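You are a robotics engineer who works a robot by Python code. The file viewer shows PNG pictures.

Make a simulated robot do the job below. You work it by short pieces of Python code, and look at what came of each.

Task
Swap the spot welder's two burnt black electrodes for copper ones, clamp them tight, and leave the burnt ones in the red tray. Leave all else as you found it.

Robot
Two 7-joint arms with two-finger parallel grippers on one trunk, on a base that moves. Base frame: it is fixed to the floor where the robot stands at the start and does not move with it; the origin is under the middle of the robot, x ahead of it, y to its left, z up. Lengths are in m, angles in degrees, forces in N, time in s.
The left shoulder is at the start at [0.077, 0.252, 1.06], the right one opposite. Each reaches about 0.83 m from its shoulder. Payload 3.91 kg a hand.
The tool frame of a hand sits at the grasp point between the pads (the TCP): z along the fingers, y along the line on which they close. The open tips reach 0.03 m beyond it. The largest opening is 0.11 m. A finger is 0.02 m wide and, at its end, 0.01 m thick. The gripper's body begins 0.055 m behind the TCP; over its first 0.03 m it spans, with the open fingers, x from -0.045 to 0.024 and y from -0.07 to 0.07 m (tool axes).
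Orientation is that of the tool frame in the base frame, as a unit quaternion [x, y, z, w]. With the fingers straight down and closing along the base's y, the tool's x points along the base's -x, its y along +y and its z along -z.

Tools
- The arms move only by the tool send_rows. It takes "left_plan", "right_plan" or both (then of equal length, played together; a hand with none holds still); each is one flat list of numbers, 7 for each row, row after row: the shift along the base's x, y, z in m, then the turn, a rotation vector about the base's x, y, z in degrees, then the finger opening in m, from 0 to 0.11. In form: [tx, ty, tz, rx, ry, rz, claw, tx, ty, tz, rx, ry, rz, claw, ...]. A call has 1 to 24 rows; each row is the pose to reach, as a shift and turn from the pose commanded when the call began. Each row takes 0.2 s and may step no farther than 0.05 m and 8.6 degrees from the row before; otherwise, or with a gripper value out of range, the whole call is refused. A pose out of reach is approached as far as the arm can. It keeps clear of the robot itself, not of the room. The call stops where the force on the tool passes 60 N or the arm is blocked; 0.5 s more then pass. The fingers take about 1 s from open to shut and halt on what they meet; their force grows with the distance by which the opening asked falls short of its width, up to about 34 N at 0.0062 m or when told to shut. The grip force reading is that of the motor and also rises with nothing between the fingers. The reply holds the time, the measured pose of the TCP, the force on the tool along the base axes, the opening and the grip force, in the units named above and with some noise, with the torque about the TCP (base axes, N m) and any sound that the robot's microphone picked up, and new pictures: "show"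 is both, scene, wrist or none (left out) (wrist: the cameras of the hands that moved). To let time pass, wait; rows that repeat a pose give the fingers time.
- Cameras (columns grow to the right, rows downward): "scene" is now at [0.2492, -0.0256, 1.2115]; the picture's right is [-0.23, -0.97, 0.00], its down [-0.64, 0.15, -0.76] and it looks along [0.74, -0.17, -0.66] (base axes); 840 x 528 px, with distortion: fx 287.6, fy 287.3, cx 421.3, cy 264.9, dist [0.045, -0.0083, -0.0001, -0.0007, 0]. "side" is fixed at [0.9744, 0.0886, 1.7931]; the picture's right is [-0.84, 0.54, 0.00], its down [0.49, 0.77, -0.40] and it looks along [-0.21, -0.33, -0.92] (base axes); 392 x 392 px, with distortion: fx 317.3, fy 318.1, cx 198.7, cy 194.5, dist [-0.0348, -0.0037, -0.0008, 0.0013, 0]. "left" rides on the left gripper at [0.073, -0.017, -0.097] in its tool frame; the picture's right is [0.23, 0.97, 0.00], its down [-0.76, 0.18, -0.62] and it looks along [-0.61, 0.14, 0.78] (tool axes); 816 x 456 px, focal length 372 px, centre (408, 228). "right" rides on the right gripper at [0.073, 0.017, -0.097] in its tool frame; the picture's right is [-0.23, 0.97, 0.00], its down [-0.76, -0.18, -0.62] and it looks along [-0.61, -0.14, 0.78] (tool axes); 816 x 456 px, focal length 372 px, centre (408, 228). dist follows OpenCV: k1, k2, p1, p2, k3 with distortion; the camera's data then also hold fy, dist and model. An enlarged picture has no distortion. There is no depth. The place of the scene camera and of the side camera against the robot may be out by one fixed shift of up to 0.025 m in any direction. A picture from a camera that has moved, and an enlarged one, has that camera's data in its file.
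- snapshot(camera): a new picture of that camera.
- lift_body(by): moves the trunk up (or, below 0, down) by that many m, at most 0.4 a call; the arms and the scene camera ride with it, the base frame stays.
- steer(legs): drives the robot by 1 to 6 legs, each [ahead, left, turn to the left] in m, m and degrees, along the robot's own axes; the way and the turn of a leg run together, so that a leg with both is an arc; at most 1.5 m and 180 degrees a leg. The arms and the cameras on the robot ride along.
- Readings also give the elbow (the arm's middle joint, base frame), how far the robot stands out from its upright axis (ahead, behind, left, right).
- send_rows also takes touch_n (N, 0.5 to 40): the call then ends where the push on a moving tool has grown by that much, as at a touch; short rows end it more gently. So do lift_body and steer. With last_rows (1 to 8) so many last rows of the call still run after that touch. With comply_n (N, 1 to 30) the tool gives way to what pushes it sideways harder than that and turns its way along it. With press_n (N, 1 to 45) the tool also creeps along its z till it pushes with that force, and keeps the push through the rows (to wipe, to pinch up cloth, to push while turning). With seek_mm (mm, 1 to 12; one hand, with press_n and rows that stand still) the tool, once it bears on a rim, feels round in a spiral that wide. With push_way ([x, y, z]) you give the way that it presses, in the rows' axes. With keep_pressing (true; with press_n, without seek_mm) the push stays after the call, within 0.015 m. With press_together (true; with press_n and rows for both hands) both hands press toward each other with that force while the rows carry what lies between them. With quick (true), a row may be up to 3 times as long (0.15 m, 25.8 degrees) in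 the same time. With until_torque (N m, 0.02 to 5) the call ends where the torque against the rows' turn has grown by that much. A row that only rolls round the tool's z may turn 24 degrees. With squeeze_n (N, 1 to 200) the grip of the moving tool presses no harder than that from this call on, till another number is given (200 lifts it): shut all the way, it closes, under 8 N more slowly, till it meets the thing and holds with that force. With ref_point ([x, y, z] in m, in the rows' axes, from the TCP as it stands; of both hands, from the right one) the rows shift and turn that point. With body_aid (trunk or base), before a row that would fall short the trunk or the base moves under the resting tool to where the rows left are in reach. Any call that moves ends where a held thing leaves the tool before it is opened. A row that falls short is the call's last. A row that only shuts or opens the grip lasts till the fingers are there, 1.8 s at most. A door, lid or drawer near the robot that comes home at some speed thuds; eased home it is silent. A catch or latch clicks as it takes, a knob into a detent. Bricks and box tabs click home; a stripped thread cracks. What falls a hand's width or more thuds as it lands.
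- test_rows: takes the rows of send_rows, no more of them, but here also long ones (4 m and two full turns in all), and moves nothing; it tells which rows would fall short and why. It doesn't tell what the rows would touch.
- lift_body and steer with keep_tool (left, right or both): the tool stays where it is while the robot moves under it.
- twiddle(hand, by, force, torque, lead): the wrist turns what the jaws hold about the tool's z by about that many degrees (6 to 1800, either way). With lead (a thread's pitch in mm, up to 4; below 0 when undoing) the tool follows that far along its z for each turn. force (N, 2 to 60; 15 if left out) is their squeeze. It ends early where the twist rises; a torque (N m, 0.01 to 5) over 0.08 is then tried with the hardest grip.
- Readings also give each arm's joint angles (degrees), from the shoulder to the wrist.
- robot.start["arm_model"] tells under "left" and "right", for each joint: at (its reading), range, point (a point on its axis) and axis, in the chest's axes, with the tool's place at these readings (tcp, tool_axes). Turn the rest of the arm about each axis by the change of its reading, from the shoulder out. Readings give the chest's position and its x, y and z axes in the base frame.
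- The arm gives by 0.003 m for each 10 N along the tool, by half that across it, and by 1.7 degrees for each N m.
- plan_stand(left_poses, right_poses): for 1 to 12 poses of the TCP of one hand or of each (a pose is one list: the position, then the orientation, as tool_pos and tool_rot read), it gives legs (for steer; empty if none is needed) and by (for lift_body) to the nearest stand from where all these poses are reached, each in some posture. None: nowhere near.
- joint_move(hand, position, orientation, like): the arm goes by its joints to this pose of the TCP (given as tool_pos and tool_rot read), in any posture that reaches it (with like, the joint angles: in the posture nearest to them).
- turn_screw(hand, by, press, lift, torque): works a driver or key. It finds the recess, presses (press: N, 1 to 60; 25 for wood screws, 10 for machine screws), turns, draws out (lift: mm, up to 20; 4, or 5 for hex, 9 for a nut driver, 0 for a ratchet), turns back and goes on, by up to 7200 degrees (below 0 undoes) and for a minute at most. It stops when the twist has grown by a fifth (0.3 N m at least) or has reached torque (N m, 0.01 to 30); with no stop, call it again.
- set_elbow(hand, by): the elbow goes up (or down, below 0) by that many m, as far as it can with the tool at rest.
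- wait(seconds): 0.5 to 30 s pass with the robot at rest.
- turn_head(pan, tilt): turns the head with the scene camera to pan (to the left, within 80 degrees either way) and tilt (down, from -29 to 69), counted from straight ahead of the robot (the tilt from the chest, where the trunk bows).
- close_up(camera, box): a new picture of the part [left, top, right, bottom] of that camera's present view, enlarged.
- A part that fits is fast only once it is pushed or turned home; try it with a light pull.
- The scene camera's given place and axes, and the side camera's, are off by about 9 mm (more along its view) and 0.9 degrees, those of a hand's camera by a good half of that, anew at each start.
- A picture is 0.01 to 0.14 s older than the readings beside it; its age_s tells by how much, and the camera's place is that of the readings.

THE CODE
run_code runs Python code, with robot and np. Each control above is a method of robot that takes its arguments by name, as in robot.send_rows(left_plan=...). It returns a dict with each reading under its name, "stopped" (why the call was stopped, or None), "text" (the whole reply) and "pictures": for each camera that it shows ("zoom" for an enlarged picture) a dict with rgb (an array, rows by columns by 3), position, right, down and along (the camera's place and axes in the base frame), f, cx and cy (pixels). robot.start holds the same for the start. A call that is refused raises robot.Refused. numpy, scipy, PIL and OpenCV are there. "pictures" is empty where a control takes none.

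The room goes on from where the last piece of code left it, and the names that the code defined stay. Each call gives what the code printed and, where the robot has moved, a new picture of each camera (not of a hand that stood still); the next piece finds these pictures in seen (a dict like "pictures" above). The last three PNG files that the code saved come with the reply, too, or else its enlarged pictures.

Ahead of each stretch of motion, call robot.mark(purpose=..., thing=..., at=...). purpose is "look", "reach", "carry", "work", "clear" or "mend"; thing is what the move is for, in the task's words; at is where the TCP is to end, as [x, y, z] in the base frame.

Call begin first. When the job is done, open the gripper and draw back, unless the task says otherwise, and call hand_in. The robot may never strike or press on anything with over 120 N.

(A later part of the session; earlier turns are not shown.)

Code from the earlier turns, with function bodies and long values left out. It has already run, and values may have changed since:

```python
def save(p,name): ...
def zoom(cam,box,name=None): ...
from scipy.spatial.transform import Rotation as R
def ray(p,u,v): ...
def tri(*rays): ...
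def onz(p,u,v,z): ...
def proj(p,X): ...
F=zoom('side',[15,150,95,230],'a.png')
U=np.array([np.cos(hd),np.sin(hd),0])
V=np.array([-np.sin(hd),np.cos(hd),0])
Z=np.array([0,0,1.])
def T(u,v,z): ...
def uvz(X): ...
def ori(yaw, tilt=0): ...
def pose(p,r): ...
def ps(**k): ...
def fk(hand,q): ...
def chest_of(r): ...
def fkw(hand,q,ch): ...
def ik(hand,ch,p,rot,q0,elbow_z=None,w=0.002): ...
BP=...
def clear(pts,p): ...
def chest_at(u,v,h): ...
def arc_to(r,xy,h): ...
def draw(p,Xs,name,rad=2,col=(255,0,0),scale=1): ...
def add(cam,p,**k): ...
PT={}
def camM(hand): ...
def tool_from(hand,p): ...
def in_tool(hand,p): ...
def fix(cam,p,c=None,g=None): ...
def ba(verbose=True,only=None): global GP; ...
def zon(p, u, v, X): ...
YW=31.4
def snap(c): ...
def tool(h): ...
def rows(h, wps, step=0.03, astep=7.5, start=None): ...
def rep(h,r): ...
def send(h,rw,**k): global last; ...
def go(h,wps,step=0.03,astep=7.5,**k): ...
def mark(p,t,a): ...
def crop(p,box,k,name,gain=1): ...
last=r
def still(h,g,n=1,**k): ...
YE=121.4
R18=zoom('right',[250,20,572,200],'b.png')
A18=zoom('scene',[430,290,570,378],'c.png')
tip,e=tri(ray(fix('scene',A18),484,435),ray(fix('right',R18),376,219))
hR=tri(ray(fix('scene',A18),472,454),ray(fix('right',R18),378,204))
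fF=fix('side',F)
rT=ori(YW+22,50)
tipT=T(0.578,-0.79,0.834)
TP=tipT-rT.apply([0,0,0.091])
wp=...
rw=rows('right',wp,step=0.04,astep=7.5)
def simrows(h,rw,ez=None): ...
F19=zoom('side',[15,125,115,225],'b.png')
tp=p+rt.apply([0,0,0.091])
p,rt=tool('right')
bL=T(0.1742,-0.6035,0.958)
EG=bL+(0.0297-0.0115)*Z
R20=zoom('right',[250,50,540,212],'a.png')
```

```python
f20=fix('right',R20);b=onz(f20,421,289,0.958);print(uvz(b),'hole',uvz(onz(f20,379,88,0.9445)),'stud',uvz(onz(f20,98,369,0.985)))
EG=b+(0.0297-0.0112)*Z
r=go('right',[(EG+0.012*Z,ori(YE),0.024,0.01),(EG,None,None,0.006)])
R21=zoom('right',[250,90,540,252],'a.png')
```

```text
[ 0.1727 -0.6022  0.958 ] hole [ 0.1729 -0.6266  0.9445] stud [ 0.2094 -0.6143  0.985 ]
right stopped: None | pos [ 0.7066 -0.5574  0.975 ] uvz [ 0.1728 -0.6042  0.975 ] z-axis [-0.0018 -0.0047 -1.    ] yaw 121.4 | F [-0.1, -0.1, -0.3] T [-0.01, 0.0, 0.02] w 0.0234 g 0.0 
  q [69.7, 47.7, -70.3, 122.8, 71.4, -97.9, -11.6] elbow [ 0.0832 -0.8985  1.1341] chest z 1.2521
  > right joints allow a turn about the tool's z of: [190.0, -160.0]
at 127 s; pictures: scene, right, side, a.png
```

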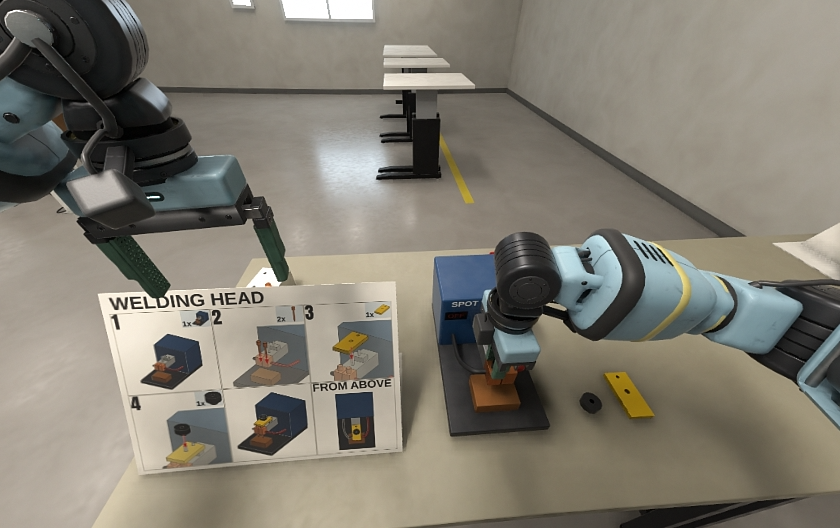

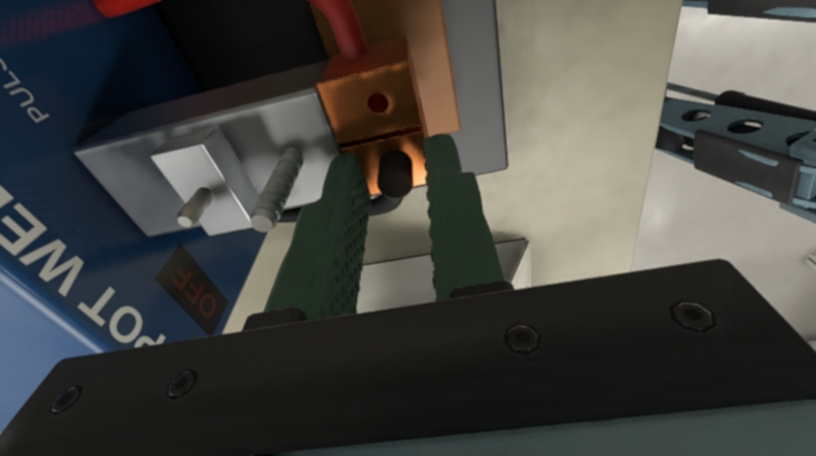

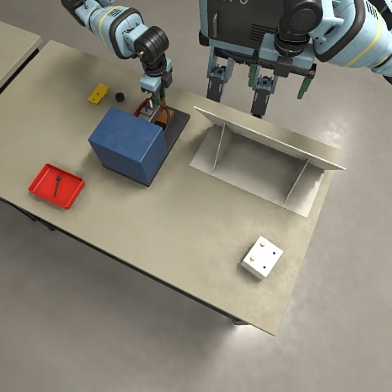

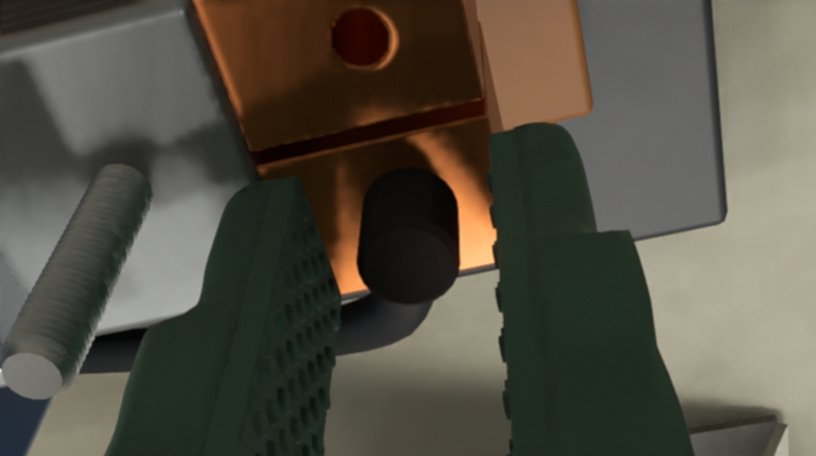

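```python
r=still('right',0.0,2)
p,rt=tool('right')
mark('work','burnt electrode (left)',p+0.072*Z)
r=go('right',[(p+0.015*Z,None,0.0,0.003),(p+0.072*Z,None,0.0,0.005)],touch_n=15)
R22=zoom('right',[250,0,572,180],'a.png');A22=zoom('scene',[430,290,570,378],'b.png')
if r['stopped'] is None and r['right_gripper_width']>0.009:
    tipT=T(0.572,-0.822,0.834);TP=tipT-rT.apply([0,0,0.091])
    mark('carry','burnt electrode (left)',TP-0.006*Z)
    r=go('right',[(T(0.176,-0.625,1.06),ori(120,0),0.0),(T(0.178,-0.66,1.062),ori(112,0),0.0),(T(0.25,-0.78,1.04),ori(85,8),0.0),(T(0.42,-0.845,0.975),ori(62,35),0.0),(TP+0.03*Z,rT,0.0),(TP-0.003*Z,None,0.0,0.012)],step=0.04)
    F22=zoom('side',[15,125,115,225],'c.png')
```

```text
right stopped: None | pos [ 0.7056 -0.5568  0.9766] uvz [ 0.1723 -0.6032  0.9766] z-axis [ 0.0001 -0.005  -1.    ] yaw 121.3 | F [1.2, 0.6, 1.0] T [0.0, -0.03, -0.04] w 0.0113 g 34.1 
  q [69.8, 47.7, -70.3, 122.9, 71.5, -97.9, -11.5] elbow [ 0.0854 -0.8928  1.134 ] chest z 1.2522
  > left_mean force: [-0.37, -0.55, 0.06]
  > right_mean force: [-0.01, -0.13, 0.61]
  > right joints allow a turn about the tool's z of: [190.0, -160.0]
right stopped: None | pos [ 0.7081 -0.5553  1.0485] uvz [ 0.1752 -0.6033  1.0485] z-axis [-0.0003 -0.0042 -1.    ] yaw 121.3 | F [0.0, -0.5, -0.4] T [-0.03, -0.01, -0.03] w 0.0113 g 33.8 
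  q [80.5, 48.4, -69.6, 124.7, 82.6, -102.0, -8.6] elbow [ 0.1006 -0.8948  1.1782] chest z 1.2526
  > right joints allow a turn about the tool's z of: [180.0, -160.0]
right stopped: None | pos [ 1.118  -0.5907  0.8883] uvz [ 0.5062 -0.8477  0.8883] z-axis [ 0.4607  0.6152 -0.6398] yaw 53.8 | F [-0.5, -0.4, -0.5] T [0.01, 0.0, 0.01] w 0.0113 g 34.1 
  q [59.6, 43.4, -50.2, 43.6, 94.7, -31.4, -40.8] elbow [ 0.0753 -0.882   1.0948] chest z 1.2525
  > right joints allow a turn about the tool's z of: [240.0, -130.0]
at 136 s; pictures: scene, right, side, a.png, b.png, c.png
```

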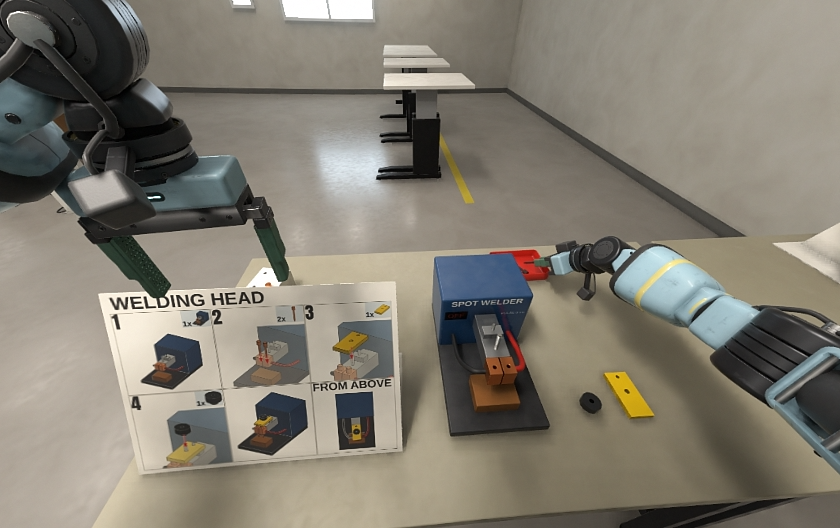

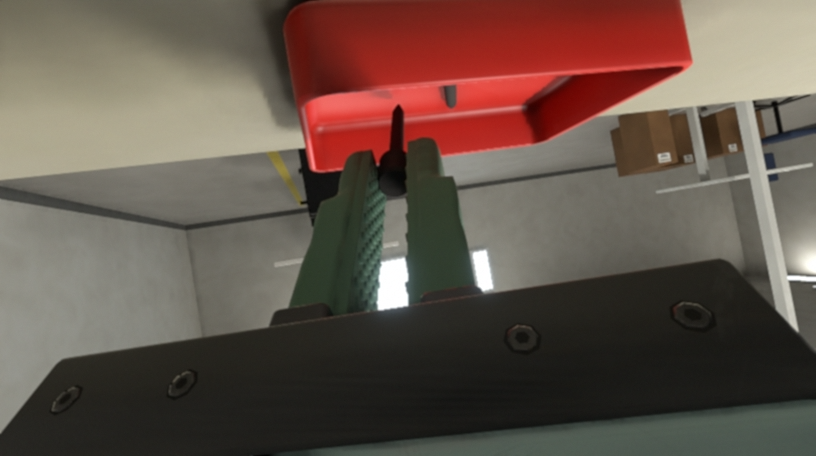

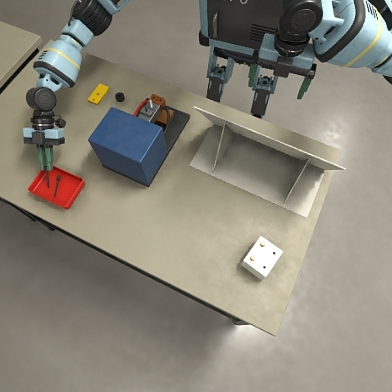

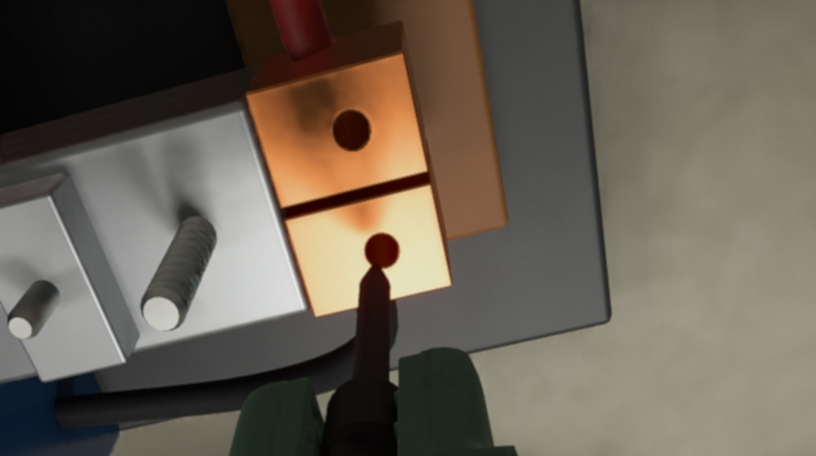

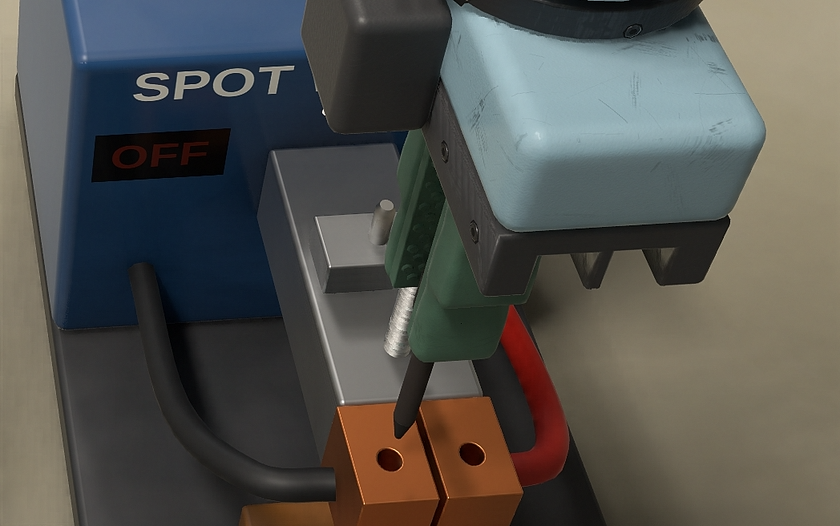

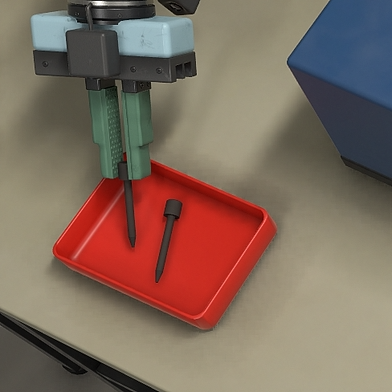

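```python
d=0.004*U+0.002*V-0.004*Z
r=send('right',[list(d)+[0,0,0,0],list(d)+[0,0,0,0.024]])
F23=zoom('side',[15,125,115,225],'c.png')
dz=np.array([0.0,0.005,-0.0215]);BP=BP+dz
ST2=(-0.168,-0.42,14.0);c2=chest_at(*ST2);e1=PT['e1'].copy();e2=PT['e2'].copy()
print(uvz(e1),uvz(e2))
for nm,p,y,ez in[('plate up',T(0.17,-0.886,1.06),211.4,1.2),('plate',T(0.17,-0.886,0.852),211.4,1.12),('knob',T(0.15,-0.8,0.86),211.4,1.12),('stud',T(0.209,-0.615,1.0),211.4,1.14),('plate',T(0.17,-0.886,0.852),31.4,1.12)]:
    q,e,er,pts=ik('right',c2,p,ori(y),[70,50,-65,100,80,-85,-100 if y>100 else 60],ez);print(nm,np.round(q),round(e,4),round(er,1),'elb',uvz(pts[3]))
for nm,p,y,ez in[('e2 hi',e2+0.27*Z,121.4,1.38),('e2',e2+0.018*Z,121.4,1.26),('e1',e1+0.018*Z,121.4,1.27),('over',T(0.28,-0.42,1.21),121.4,1.38),('hole',T(0.174,-0.628,0.976),121.4,1.28)]:
    q,e,er,pts=ik('left',c2,p,ori(y),[110,30,-115,60,-80,80,-60],ez);print(nm,np.round(q),round(e,4),round(er,1),'elb',uvz(pts[3]),clear(pts,p))
```

```text
right stopped: None | pos [ 1.1197 -0.5867  0.8854] uvz [ 0.5097 -0.8451  0.8854] z-axis [ 0.4587  0.6149 -0.6414] yaw 53.7 | F [0.3, -0.9, 0.5] T [-0.01, 0.02, -0.01] w 0.0234 g 0.1 
  q [60.3, 41.7, -49.6, 40.7, 95.4, -31.8, -43.3] elbow [ 0.0805 -0.8728  1.0962] chest z 1.2525
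  > right joints allow a turn about the tool's z of: [220.0, -130.0]
[ 0.4578 -0.1266  0.8981] [ 0.5068 -0.137   0.8977]
plate up [ 114.  129.  -96.  129.   86.  -99. -158.] 0.0 0.0 elb [-0.1232 -0.9695  1.2013]
plate [ 131.  133. -139.  116.   60.  -78. -163.] 0.0 0.0 elb [-0.1217 -0.9475  1.1221]
knob [ 128.  128. -147.  130.   55.  -77. -143.] 0.0008 0.1 elb [-0.1026 -0.9564  1.1364]
stud [  30.   70.  -26.  140.   74. -101. -102.] 0.0 0.0 elb [ 0.1193 -0.9063  1.1414]
plate [ 131.  133. -139.  116.   60.  -78.   17.] 0.0 0.0 elb [-0.1217 -0.9474  1.122 ]
e2 hi [109. -14. -97.  11. -80.  87. -88.] 0.0858 10.4 elb [ 0.0828 -0.1598  1.298 ] [0.2746 0.2366 0.2548]
e2 [ 88. -13. -97.  11. -89.  68. -87.] 0.0929 10.4 elb [ 0.0796 -0.1601  1.183 ] [0.2013 0.0621 0.1317]
e1 [  88.  -12. -100.   11.  -85.   71.  -88.] 0.0575 6.6 elb [ 0.0787 -0.154   1.1807] [0.2012 0.0582 0.1287]
over [126. -20. -99.  53. -59.  91. -41.] 0.0 0.0 elb [ 0.0593 -0.2052  1.3797] [0.354  0.3119 0.13  ]
hole [  80.  -23.  -91.   80. -110.   84.   -9.] 0.0806 9.7 elb [ 0.0682 -0.2206  1.1485] [0.1931 0.1393 0.1421]
at 136 s; pictures: scene, right, side, c.png
```

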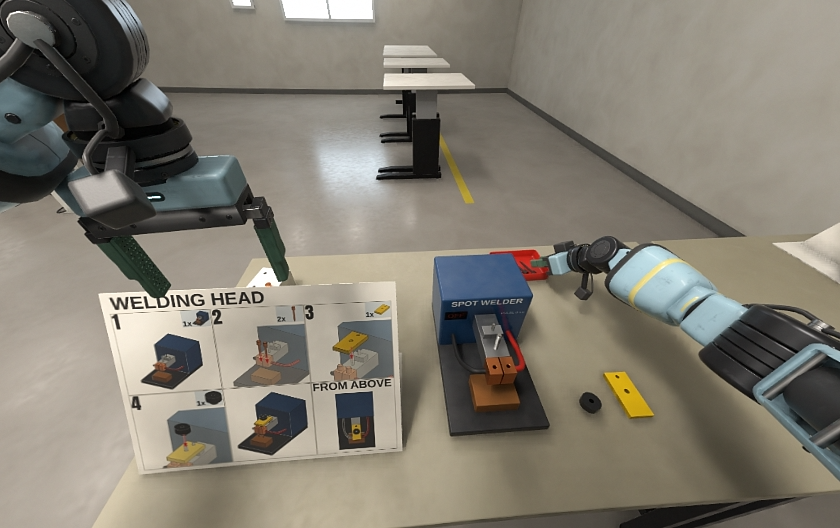

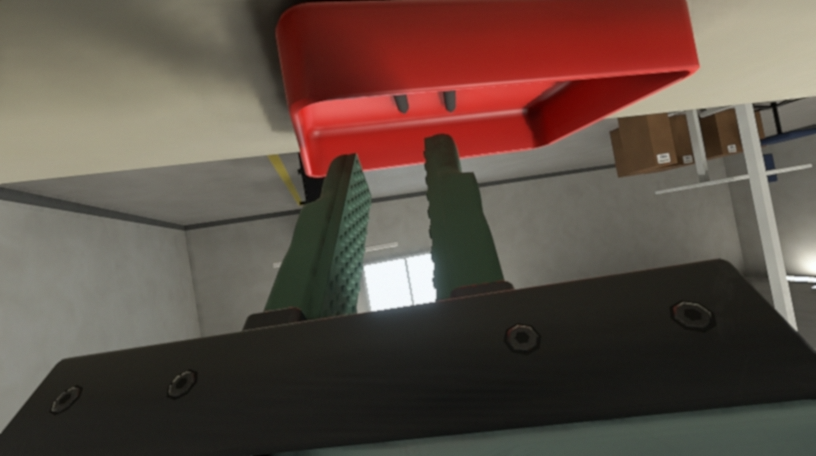

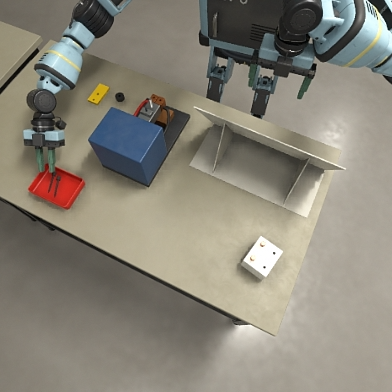

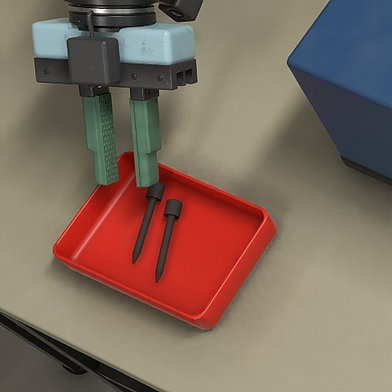

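```python
def chest_at(u,v,h):
    Rz=R.from_euler('z',h,degrees=True)
    return T(u,v,0)+Rz.apply([-0.0045,0,1.253]),(Rz*R.from_euler('y',10,degrees=True)).as_matrix()
c2=chest_at(*ST2)
for nm,p,y,ez in[('plate up',T(0.17,-0.886,1.06),211.4,1.2),('plate',T(0.17,-0.886,0.852),211.4,1.12),('knob',T(0.15,-0.8,0.86),211.4,1.12),('stud',T(0.209,-0.615,1.0),211.4,1.14),('plate',T(0.17,-0.886,0.852),31.4,1.12)]:
    q,e,er,pts=ik('right',c2,p,ori(y),[70,50,-65,100,80,-85,-100 if y>100 else 60],ez);print(nm,np.round(q),round(e,4),round(er,1),'elb',uvz(pts[3]))
for nm,p,y,ez in[('e2 hi',e2+0.27*Z,121.4,1.38),('e2',e2+0.018*Z,121.4,1.26),('e1',e1+0.018*Z,121.4,1.27),('over',T(0.28,-0.42,1.21),121.4,1.38),('hole',T(0.174,-0.628,0.976),121.4,1.28)]:
    q,e,er,pts=ik('left',c2,p,ori(y),[110,30,-115,60,-80,80,-60],ez);print(nm,np.round(q),round(e,4),round(er,1),'elb',uvz(pts[3]),clear(pts,p))
```

```text
plate up [  83.   57.  -66.  100.   82. -100. -157.] 0.0 0.0 elb [-0.1207 -0.977   1.1999]
plate [  64.   51.  -73.   88.   68.  -77. -162.] 0.0 0.0 elb [-0.121  -0.9533  1.1203]
knob [  65.   50.  -79.  102.   65.  -79. -145.] 0.0 0.0 elb [-0.111  -0.9493  1.12  ]
stud [  78.   24.  -74.  103.   72. -101. -122.] 0.0 0.0 elb [ 0.0223 -0.8557  1.1402]
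plate [ 64.  51. -73.  88.  68. -77.  18.] 0.0 0.0 elb [-0.1209 -0.9533  1.1202]
e2 hi [ 134.   40. -143.   55.  -52.   83.  -72.] 0.0 0.0 elb [ 0.2072 -0.0655  1.3775] [0.288  0.2897 0.2648]
e2 [ 106.   38. -145.   51.  -48.   57.  -75.] 0.0 0.0 elb [ 0.2419 -0.0869  1.2561] [0.1727 0.1426 0.2512]
e1 [ 110.   49. -137.   71.  -67.   56.  -61.] 0.0 0.0 elb [ 0.2157 -0.0254  1.2686] [0.1895 0.1303 0.202 ]
over [127.  33. -99. 101. -67.  91.  -6.] 0.0 0.0 elb [ 0.2224 -0.1174  1.3804] [0.285  0.2983 0.13  ]
hole [ 107.   -6. -113.   84.  -79.   67.   14.] 0.0 0.0 elb [ 0.2142 -0.344   1.2799] [0.1992 0.1549 0.1879]
at 136 s; pictures: none, as the robot has not moved
```

```python
x,y,h0=last['robot x, y, heading'];dh=h0-ST2[2]
park=np.array([x,y,0])+R.from_euler('z',dh,degrees=True).apply(T(0.17,-0.90,1.065)-T(ST2[0],ST2[1],0));print(uvz(park))
mark('clear','red tray',park)
p,rt=tool('right')
r=go('right',[(p+0.035*Z-0.005*U,None,0.024),(T(0.43,-0.82,1.02),ori(55,25),0.04),(park,ori(YW+dh),0.058)],step=0.04)
if r['stopped'] is None:
    mark('reach','copper electrode',e1+0.018*Z)
    leg=arc_to(last,T(ST2[0],ST2[1],0),ST2[2]);print(leg)
    r=robot.steer(legs=[leg]);last=r;rep('left',r);rep('right',r);print(r['robot x, y, heading'],uvz(list(r['robot x, y, heading'][:2])+[0]))
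```

```text
[ 0.3005 -0.7408  1.065 ]
right stopped: None | pos [ 0.8864 -0.6059  1.0621] uvz [ 0.3008 -0.7395  1.0621] z-axis [ 0.0026 -0.0025 -1.    ] yaw 56.4 | F [0.2, -0.5, 0.8] T [0.0, -0.02, -0.01] w 0.0577 g 0.0 
  q [84.8, 58.3, -69.4, 98.7, 83.1, -98.7, 21.4] elbow [ 0.0722 -0.9383  1.2067] chest z 1.2522
  > right joints allow a turn about the tool's z of: [150.0, -190.0]
[0.04022508071455167, 0.03598471623515837, -25.4]
left stopped: None | pos [ 0.6804 -0.3371  1.1962] uvz [ 0.2656 -0.4027  1.1962] z-axis [ 0.002  -0.0001 -1.    ] yaw 14.6 | F [0.3, 0.5, 0.6] T [0.01, 0.01, 0.0] w 0.11 g 0.1 
  q [98.2, 31.4, -63.8, 106.3, -84.2, 114.6, -104.2] elbow [ 0.2483 -0.1268  1.2514] chest z 1.2535
right stopped: None | pos [ 0.8596 -0.8028  1.0615] uvz [ 0.1751 -0.8934  1.0615] z-axis [ 0.0021 -0.0001 -1.    ] yaw 31.7 | F [0.0, 0.2, 0.4] T [0.04, 0.03, 0.02] w 0.0577 g 0.1 
  q [84.7, 58.3, -69.3, 98.6, 83.2, -98.7, 21.3] elbow [-0.1181 -0.9799  1.2056] chest z 1.2535
[0.3232, -0.5791, 14.5] [-0.1654 -0.4224  0.    ]
at 141 s; pictures: scene, right, left, side
```

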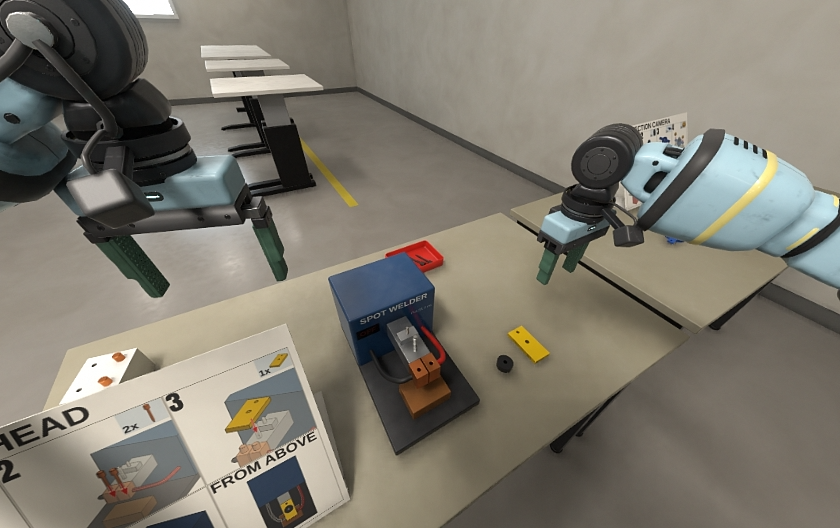

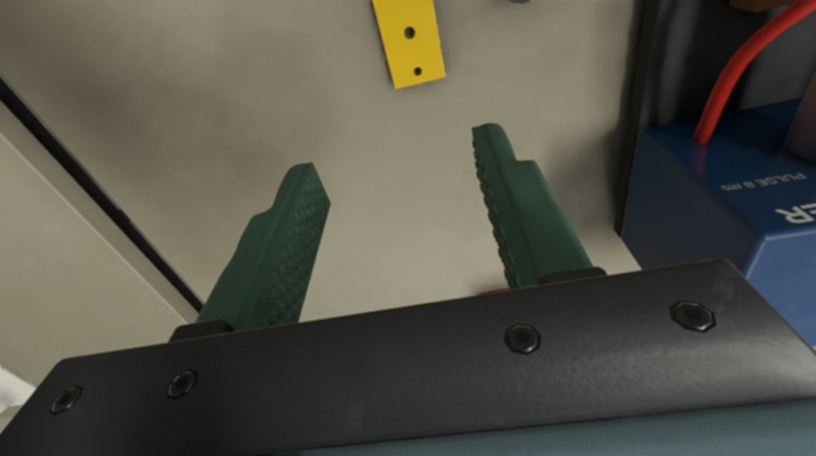

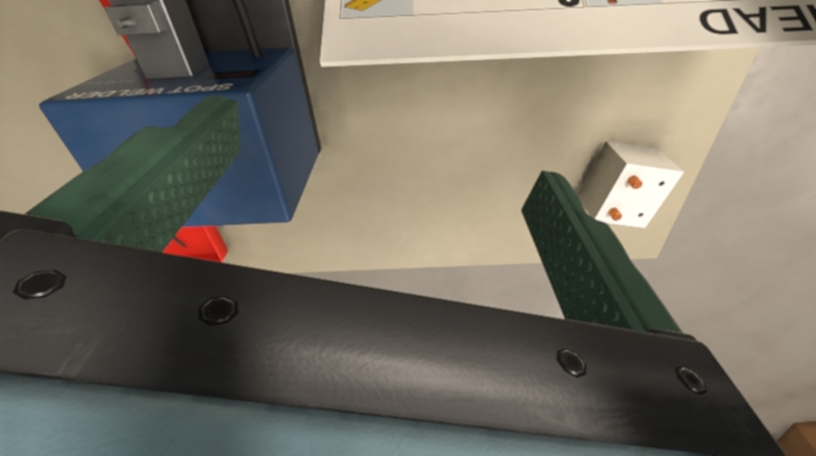

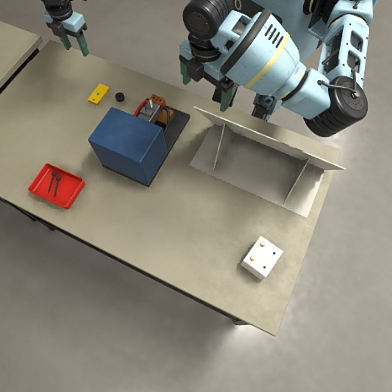

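```python
S4=dict(seen)
L24=zoom('left',[550,135,720,230],'a.png');C24=zoom('scene',[40,320,180,408],'b.png');A24=zoom('scene',[350,305,490,393],'c.png')
for n in('e1','e2','h1','h2','k1','k2','k4'):print(n,proj(fix('left',L24),PT[n]),proj(fix('scene',C24),PT[n]))
for n in('stud','pin'):print(n,proj(fix('scene',A24),PT[n]))
print('btr',proj(fix('left',S4['left']),PT['btr']),proj(fix('scene',S4['scene']),PT['btr']))
ch=chest_of(last)
def simjoint(h,qa,qb):
    for s in np.linspace(0,1,9):
        p,Rm,pts=fkw(h,np.array(qa)+(np.array(qb)-qa)*s,ch);print(round(s,2),uvz(p),Rm[:,2],uvz(pts[3]),clear(pts,p))
qb,e,er,pts=ik('left',ch,e1+0.26*Z,ori(121.4),[125,40,-125,60,-60,80,-60],1.365);print(qb,e)
simjoint('left',last['left_joint angles'],qb)
q=qb
for z in(0.2,0.15,0.1,0.05,0.018):
    q,e,er,pts=ik('left',ch,e1+z*Z,ori(121.4),q);print(z,np.round(q),uvz(pts[3]),clear(pts,e1+z*Z))
```

```text
e1 [413.6129 250.3288] [379.2971 348.5104]
e2 [317.657  404.6291] [452.8489 209.0423]
h1 [531.3843 241.9793] [249.3292 409.8235]
h2 [431.6586 392.401 ] [330.6509 266.2817]
k1 [635.8007 186.1704] [141.6653 489.7288]
k2 [452.9709 454.268 ] [294.6358 228.7709]
k4 [363.8626 146.576 ] [450.0285 415.5359]
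stud [388.888  193.6933]
pin [341.7945 140.0362]
btr [318.6264  62.2276] [286.1231 324.2623]
[ 135.7132   51.588  -132.4903   73.103   -65.7429   84.5757  -61.013 ] 2.724868121955945e-06
0.0 [ 0.2656 -0.4034  1.1957] [ 0.0043  0.0009 -1.0001] [ 0.2485 -0.1241  1.2546] [0.1708 0.1708 0.113 ]
0.12 [ 0.2875 -0.391   1.1844] [-0.0435  0.0245 -0.9988] [ 0.245  -0.111   1.2745] [0.1909 0.1909 0.1075]
0.25 [ 0.3122 -0.3723  1.1745] [-0.0806  0.0352 -0.9962] [ 0.2398 -0.097   1.293 ] [0.2094 0.2097 0.1101]
0.38 [ 0.3389 -0.3471  1.1665] [-0.1044  0.0346 -0.994 ] [ 0.2327 -0.0822  1.3099] [0.2265 0.2272 0.1211]
0.5 [ 0.3664 -0.3153  1.1608] [-0.1129  0.026  -0.9934] [ 0.2241 -0.0667  1.325 ] [0.2419 0.2433 0.1386]
0.62 [ 0.3934 -0.2771  1.1574] [-0.1054  0.0136 -0.9944] [ 0.214  -0.0508  1.3382] [0.2561 0.2558 0.1593]
0.75 [ 0.4186 -0.2325  1.1561] [-0.0825  0.0022 -0.9967] [ 0.2025 -0.0344  1.3493] [0.2687 0.2644 0.1804]
0.88 [ 0.4404 -0.1822  1.1565] [-0.0462 -0.0036 -0.999 ] [ 0.1899 -0.0178  1.3583] [0.28   0.2709 0.1996]
1.0 [ 0.4578 -0.1266  1.1581] [-0.     -0.     -1.0001] [ 0.1763 -0.0012  1.3648] [0.2899 0.2755 0.2151]
0.2 [ 130.   53. -133.   76.  -68.   78.  -60.] [0.1827 0.0022 1.3427] [0.2695 0.2392 0.2024]
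0.15 [ 125.   53. -134.   76.  -69.   72.  -59.] [0.1898 0.0005 1.3235] [0.2501 0.2077 0.2019]
0.1 [ 119.   52. -133.   75.  -70.   67.  -59.] [ 0.1979 -0.0041  1.3009] [0.226  0.1753 0.2019]
0.05 [ 112.   51. -133.   72.  -71.   61.  -60.] [ 0.2066 -0.013   1.2769] [0.2    0.1444 0.202 ]
0.018 [ 108.   49. -133.   70.  -70.   58.  -61.] [ 0.2125 -0.0216  1.2613] [0.1831 0.126  0.202 ]
at 141 s; pictures: a.png, b.png, c.png
```

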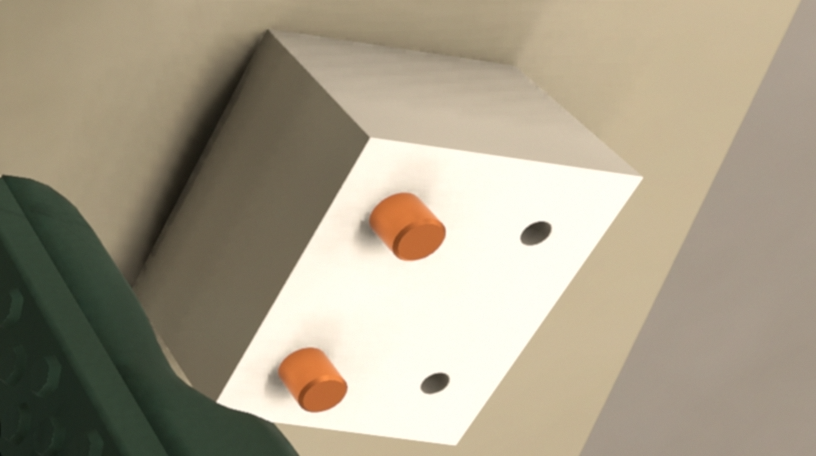

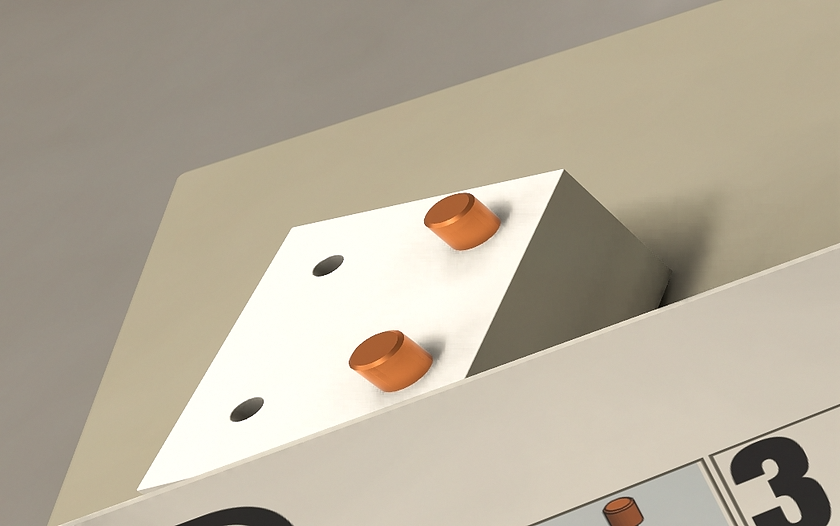

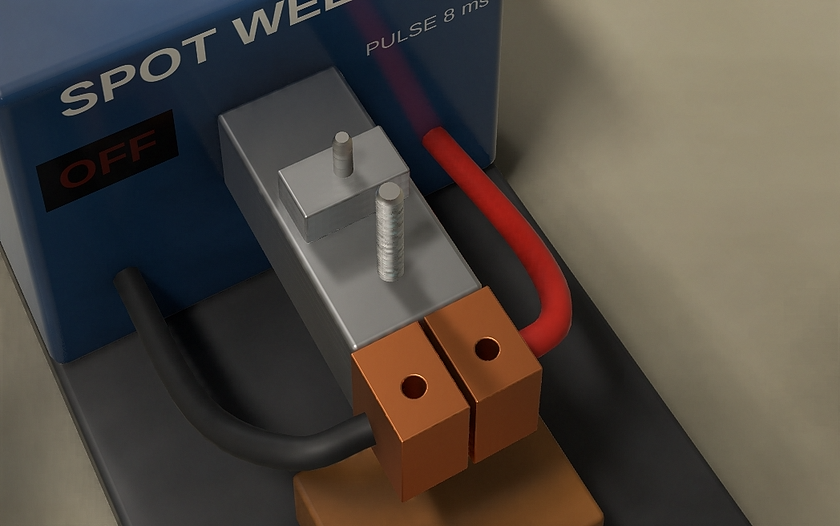

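```python
add('left',L24,e1=(420,242),e2=(322,396),h1=(536,233),h2=(435,383),k1=(642,177),k2=(456,445),k4=(370,138))
add('scene',C24,e1=(375,347),e2=(449,208),h1=(247,409),h2=(328,265),k1=(138,489),k2=(292,227),k3=(564,169))
add('scene',A24,stud=(389,191),pin=(342,137),hL=(413.5,386),hR=(487,349));add('scene',A22,hL=(390,459.5),hR=(472,454));add('right',R22,hL=(382,250),hR=(351,130),stud=(161,314),pin=(19,327));add('right',R18,hR=(378,204),stud=(205,387),pin=(72,391))
ba(only=['e1','e2','hL','hR','stud','pin','h1']);e1=PT['e1'].copy();e2=PT['e2'].copy()
EG=e1+(0.0297-0.0112)*Z
mark('reach','copper electrode (first)',EG)
r=robot.joint_move(hand='left',position=list(map(float,e1+0.26*Z)),orientation=list(map(float,ori(YE).as_quat())),like=list(map(float,qb)));last=r;rep('left',r)
if r['stopped'] is None and r['left_elbow'][2]>1.33:
    r=go('left',[(EG+0.09*Z,ori(YE),0.04)],step=0.035)
```

```text
scene [-0.0004  0.0027  0.0007  0.0053 -0.0065 -0.0128] [0.0006 0.0041 0.0036]
side [ 0.0046  0.0003  0.0021 -0.009  -0.0055  0.0038] [0.005  0.0051 0.0049]
left [ 0.0046  0.0066  0.0072  0.0141  0.0051 -0.0016] [0.0002 0.0007 0.0009]
right [ 0.0038  0.001   0.0063 -0.0077  0.0042  0.0012] [0.0002 0.0007 0.0009]
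G [-0.005  -0.0011 -0.0163  0.0097  0.0555  0.0297] [0.0004 0.0005 0.0055 0.0001 0.0002 0.001 ]
e1 [ 0.699  -0.0008  0.8984] uvz [ 0.4572 -0.1257  0.8984] +- [0.0004 0.0003 0.0011]
e2 [0.7462 0.0158 0.898 ] uvz [ 0.5061 -0.1362  0.898 ] +- [0.0004 0.0003 0.0011]
h1 [0.6854 0.0369 0.8846] uvz [ 0.4653 -0.0864  0.8846] +- [0.0004 0.0003 0.0011]
hL [ 0.7069 -0.5563  0.9456] uvz [ 0.1737 -0.6035  0.9456] +- [0.0004 0.0003 0.0013]
hR [ 0.7195 -0.5769  0.9452] uvz [ 0.1737 -0.6276  0.9452] +- [0.0003 0.0002 0.0012]
pin [ 0.7692 -0.5322  0.975 ] uvz [ 0.2394 -0.6155  0.975 ] +- [0.0001 0.0001 0.001 ]
stud [ 0.7436 -0.5478  0.9853] uvz [ 0.2095 -0.6154  0.9853] +- [0.0002 0.0001 0.001 ]
rms 0.9000066003817774 worst [('right', 'pin', array([ 3. , -3.2])), ('right', 'hR', array([ 2.2, -3.1])), ('right', 'pin', array([ 2.2, -3. ])), ('right', 'BL', array([-2.8,  0.6]))] pads [-0.1 -0.2  0.1 -0.6  0.1  0.9  0.1  0.4 -0.5  1.2 -0.3  2.2  0.5 -2.
  0.6 -1.6  0.7 -0.6 -0.4 -0. ]
left stopped: None | pos [0.7002 0.0006 1.1588] uvz [ 0.4589 -0.1252  1.1588] z-axis [-0.0016  0.0012 -1.    ] yaw 121.4 | F [-0.1, -0.2, -0.7] T [0.0, 0.01, 0.0] w 0.11 g 0.0 
  q [133.6, 52.7, -128.5, 72.9, -68.2, 86.4, -60.5] elbow [0.1782 0.004  1.3551] chest z 1.2542
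left stopped: None | pos [ 0.6985 -0.0022  1.0077] uvz [ 0.4561 -0.1266  1.0077] z-axis [-0.0015  0.0008 -1.    ] yaw 121.4 | F [-0.1, -0.2, -0.5] T [0.01, 0.01, 0.01] w 0.0397 g 0.1 
  q [115.4, 55.4, -124.6, 76.3, -75.8, 71.3, -57.4] elbow [0.1939 0.0043 1.2868] chest z 1.2523
  > left joints allow a turn about the tool's z of: [110.0, -230.0]
at 145 s; pictures: scene, left, side
```

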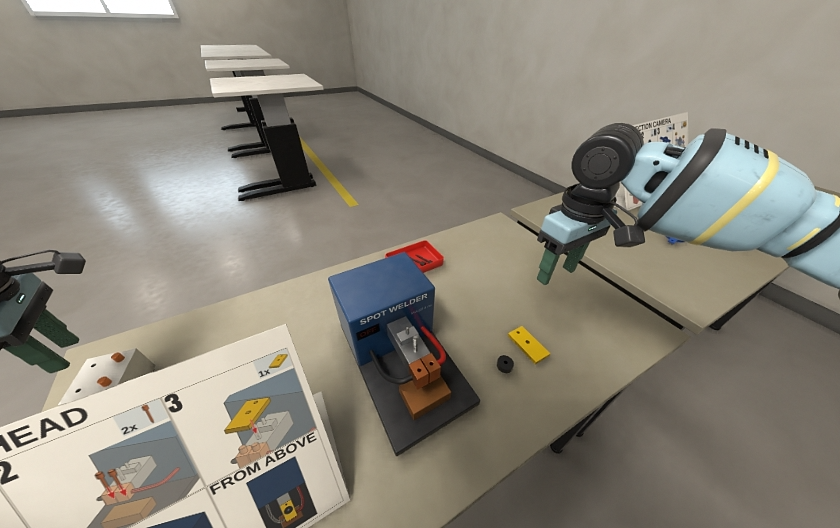

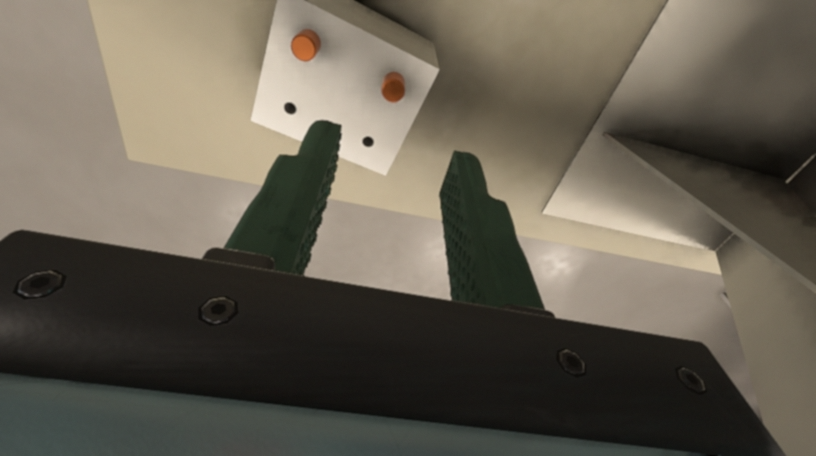

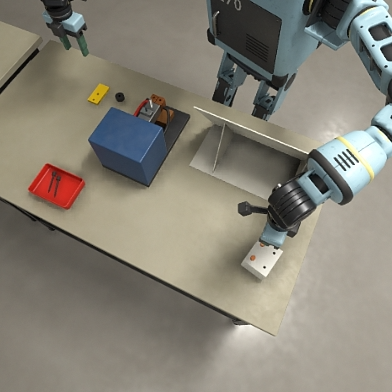

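```python
L25=zoom('left',[200,0,522,180],'b.png')
r=go('left',[(EG+0.04*Z,ori(YE),0.026,0.025),(EG+0.018*Z,None,None,0.012)])
L26=zoom('left',[200,50,522,230],'a.png')
for n in('e1','e2','h1','h2'):print(n,proj(fix('left',L25),PT[n]),proj(fix('left',L26),PT[n]))
p,Rm,pts=fkw('left',r['left_joint angles'],chest_of(r));print(clear(pts,p))
```

```text
left stopped: None | pos [ 0.6978 -0.0018  0.9342] uvz [ 0.4557 -0.1259  0.9342] z-axis [ 0.0041 -0.0005 -1.    ] yaw 121.4 | F [0.0, -0.9, 1.0] T [0.02, -0.02, 0.02] w 0.0252 g 0.0 
  q [105.9, 53.2, -124.1, 72.1, -76.5, 63.2, -58.7] elbow [ 0.2041 -0.0016  1.2553] chest z 1.2522
  > left joints allow a turn about the tool's z of: [110.0, -230.0]
e1 [494.8062 235.0965] [482.6405 261.8529]
e2 [267.1452 126.183 ] [152.4743 119.0648]
h1 [431.1478 364.5706] [400.5465 406.0132]
h2 [234.3377 280.4531] [131.3081 304.871 ]
[0.1799 0.1259 0.1993]
at 146 s; pictures: scene, left, side, b.png, a.png
```

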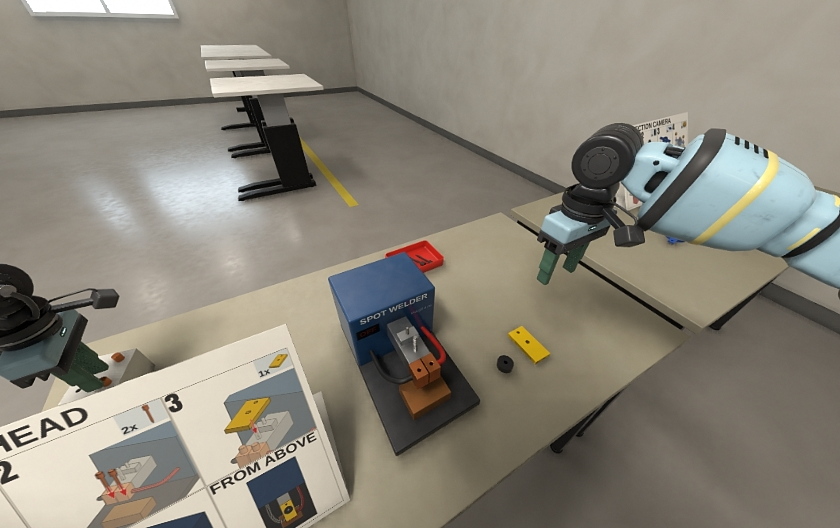

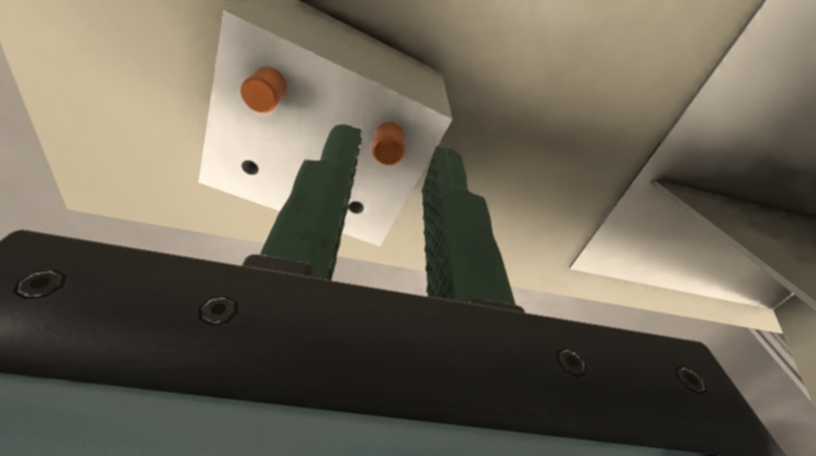

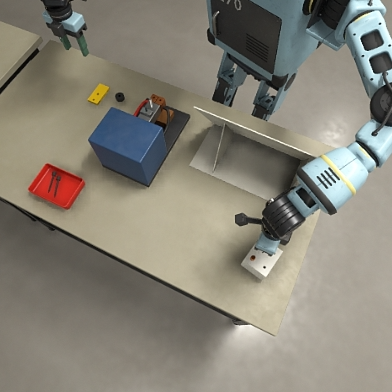

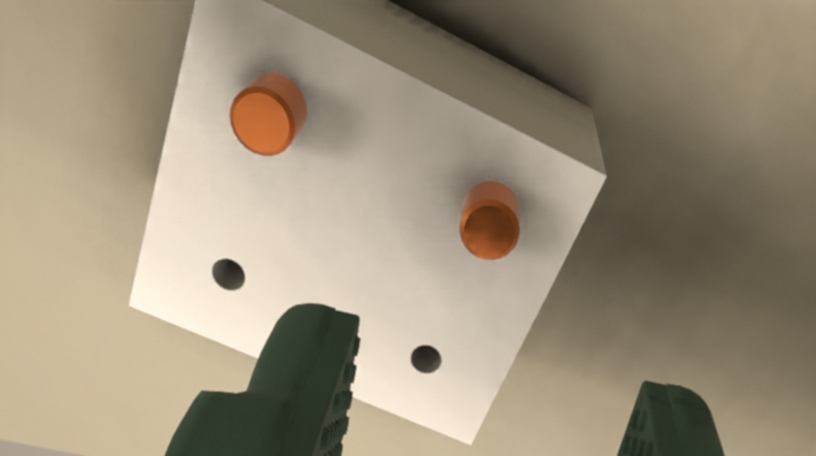

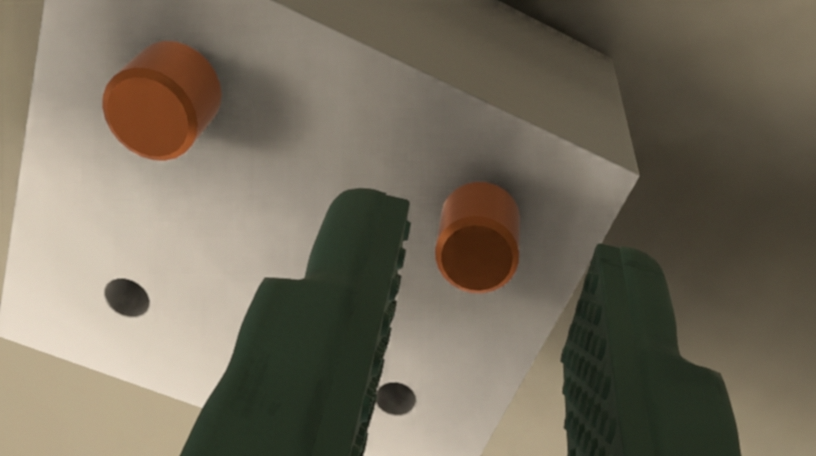

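```python
add('left',L25,e1=(489,232),e2=(261,123),h1=(426,359),h2=(228.5,274));add('left',L26,e1=(477,257),e2=(147.5,115),h1=(396,398.5),h2=(127,297.5))
ba(only=['e1','e2','h1']);e2=PT['e2'].copy()
e1=onz(fix('left',L26),477,257,PT['e1'][2]);print(uvz(e1))
EG=e1+(0.0297-0.0115)*Z
r=go('left',[(EG+0.010*Z,ori(YE),0.026,0.01),(EG,None,None,0.005)])
L27=zoom('left',[250,90,540,252],'a.png')
lt=fix('left',in_tool('left',L27));print(proj(lt,[0,0,0.0182]),proj(lt,[0,0,0.032]))
```

```text
scene [-0.001   0.0031  0.0006  0.0059 -0.0058 -0.0125] [0.0005 0.0041 0.0036]
side [ 0.0061  0.0002  0.002  -0.0091 -0.0071  0.0056] [0.0051 0.0051 0.0049]
left [ 0.0047  0.0064  0.008   0.013   0.0047 -0.0015] [0.0002 0.0006 0.0008]
right [ 0.0036  0.001   0.0068 -0.0071  0.0052  0.0014] [0.0002 0.0007 0.0008]
G [-0.0045 -0.0012 -0.0166  0.0097  0.0552  0.0296] [0.0003 0.0005 0.0055 0.0001 0.0001 0.001 ]
e1 [ 0.6998 -0.0006  0.898 ] uvz [ 0.458 -0.126  0.898] +- [0.0002 0.0002 0.0011]
e2 [0.7469 0.0159 0.8977] uvz [ 0.5067 -0.1365  0.8977] +- [0.0002 0.0002 0.0011]
h1 [0.6864 0.037  0.8839] uvz [ 0.4662 -0.0869  0.8839] +- [0.0002 0.0002 0.0011]
rms 0.9241378067915446 worst [('right', 'pin', array([ 2.5, -3.2])), ('right', 'hR', array([ 2.1, -3.1])), ('right', 'pin', array([ 2.3, -3. ])), ('right', 'BL', array([-3. ,  0.4]))] pads [ 0.3 -0.2  0.4 -0.6 -0.2  1.1 -0.2  0.4 -1.3  0.7 -0.9  1.8  0.5 -2.4
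  0.6 -2.   0.3 -0.7 -0.6 -0.2]
[ 0.458 -0.126  0.898]
left stopped: None | pos [0.7008 0.0004 0.9175] uvz [ 0.4594 -0.1256  0.9175] z-axis [ 0.0028 -0.0002 -1.    ] yaw 121.3 | F [0.5, -0.2, -0.1] T [0.01, 0.01, -0.01] w 0.0252 g 0.1 
  q [103.1, 51.8, -123.6, 69.3, -76.0, 61.6, -59.9] elbow [ 0.2084 -0.0125  1.245 ] chest z 1.2522
  > left joints allow a turn about the tool's z of: [110.0, -230.0]
[401.098 242.694] [404.2038 190.7397]
at 147 s; pictures: scene, left, side, a.png
```

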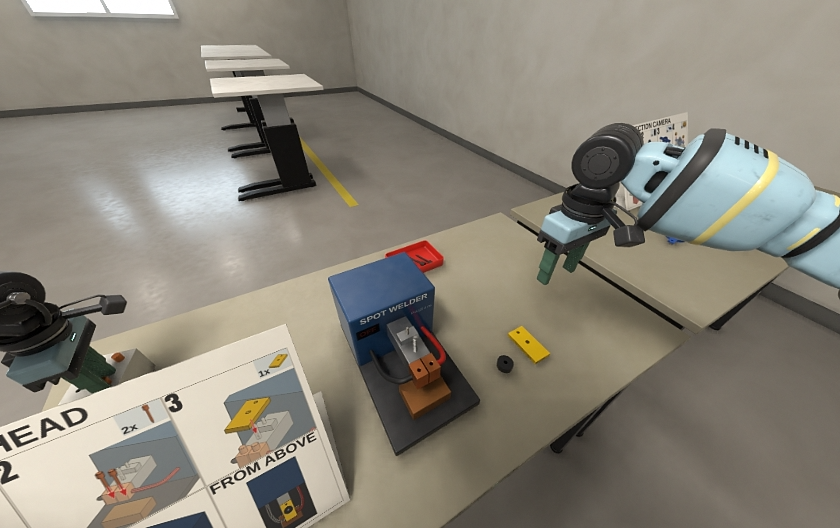

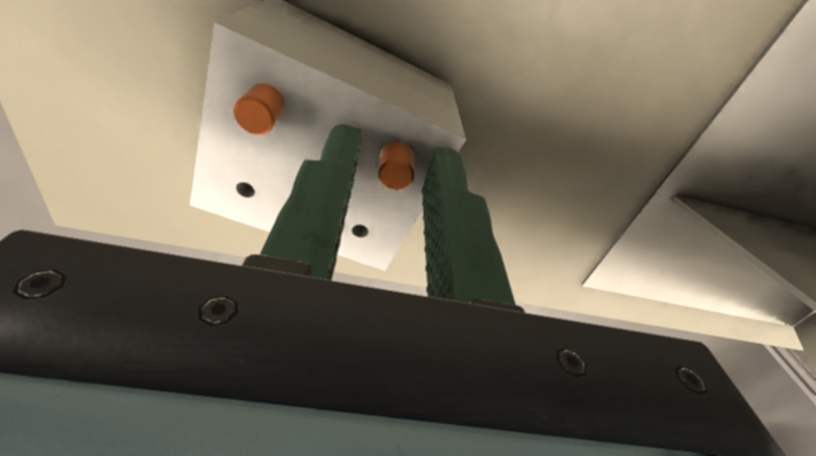

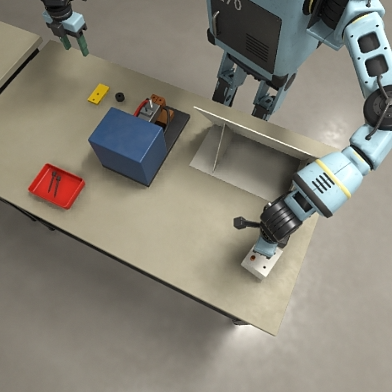

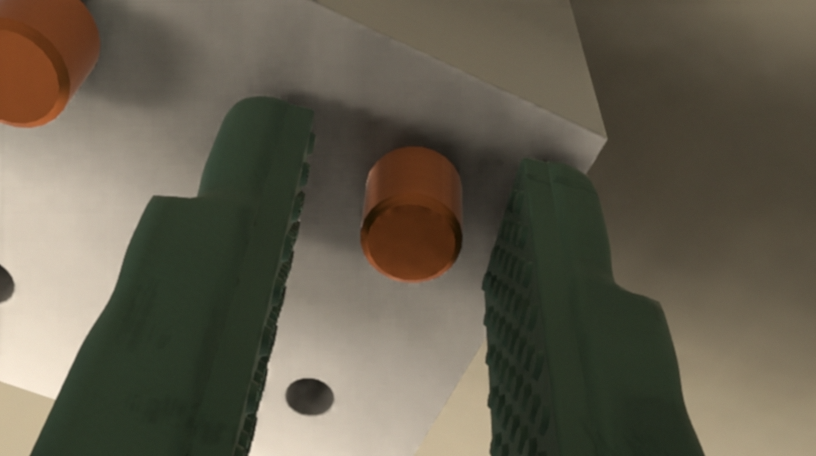

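```python
d=-0.0011*U-0.001*Z
r=send('left',[list(d)+[0,0,0,0.02],list(d)+[0,0,0,0.0],list(d)+[0,0,0,0.0]])
L28=zoom('left',[250,90,540,252],'a.png')
p,rt=tool('left')
mark('carry','copper electrode (first)',T(0.1737,-0.6276,0.977))
r=go('left',[(p+0.015*Z,None,0.0,0.003),(p+0.072*Z,None,0.0,0.005)],touch_n=10)
L29=zoom('left',[240,20,562,200],'b.png');C29=zoom('scene',[20,315,160,403],'c.png')
```

```text
left stopped: None | pos [0.6995 0.     0.9168] uvz [ 0.458  -0.1252  0.9168] z-axis [-0.0037  0.     -1.    ] yaw 121.2 | F [1.0, 0.0, 1.4] T [-0.01, -0.02, -0.01] w 0.0116 g 34.0 
  q [103.0, 51.7, -123.7, 69.3, -75.9, 61.9, -59.9] elbow [ 0.2082 -0.0125  1.2453] chest z 1.2523
  > left_mean force: [-0.19, -0.57, 1.35]
  > right_mean force: [-0.19, -0.42, -0.29]
  > left joints allow a turn about the tool's z of: [110.0, -230.0]
left stopped: None | pos [ 0.6999 -0.0018  0.9872] uvz [ 0.4574 -0.127   0.9872] z-axis [-0.0042 -0.001  -1.    ] yaw 121.3 | F [-0.4, 0.2, -0.5] T [0.0, 0.01, 0.04] w 0.0116 g 34.1 
  q [112.0, 54.5, -123.8, 74.1, -75.9, 69.5, -58.4] elbow [0.2001 0.0017 1.2806] chest z 1.2535
  > left joints allow a turn about the tool's z of: [110.0, -230.0]
at 152 s; pictures: scene, left, side, a.png, b.png, c.png
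```

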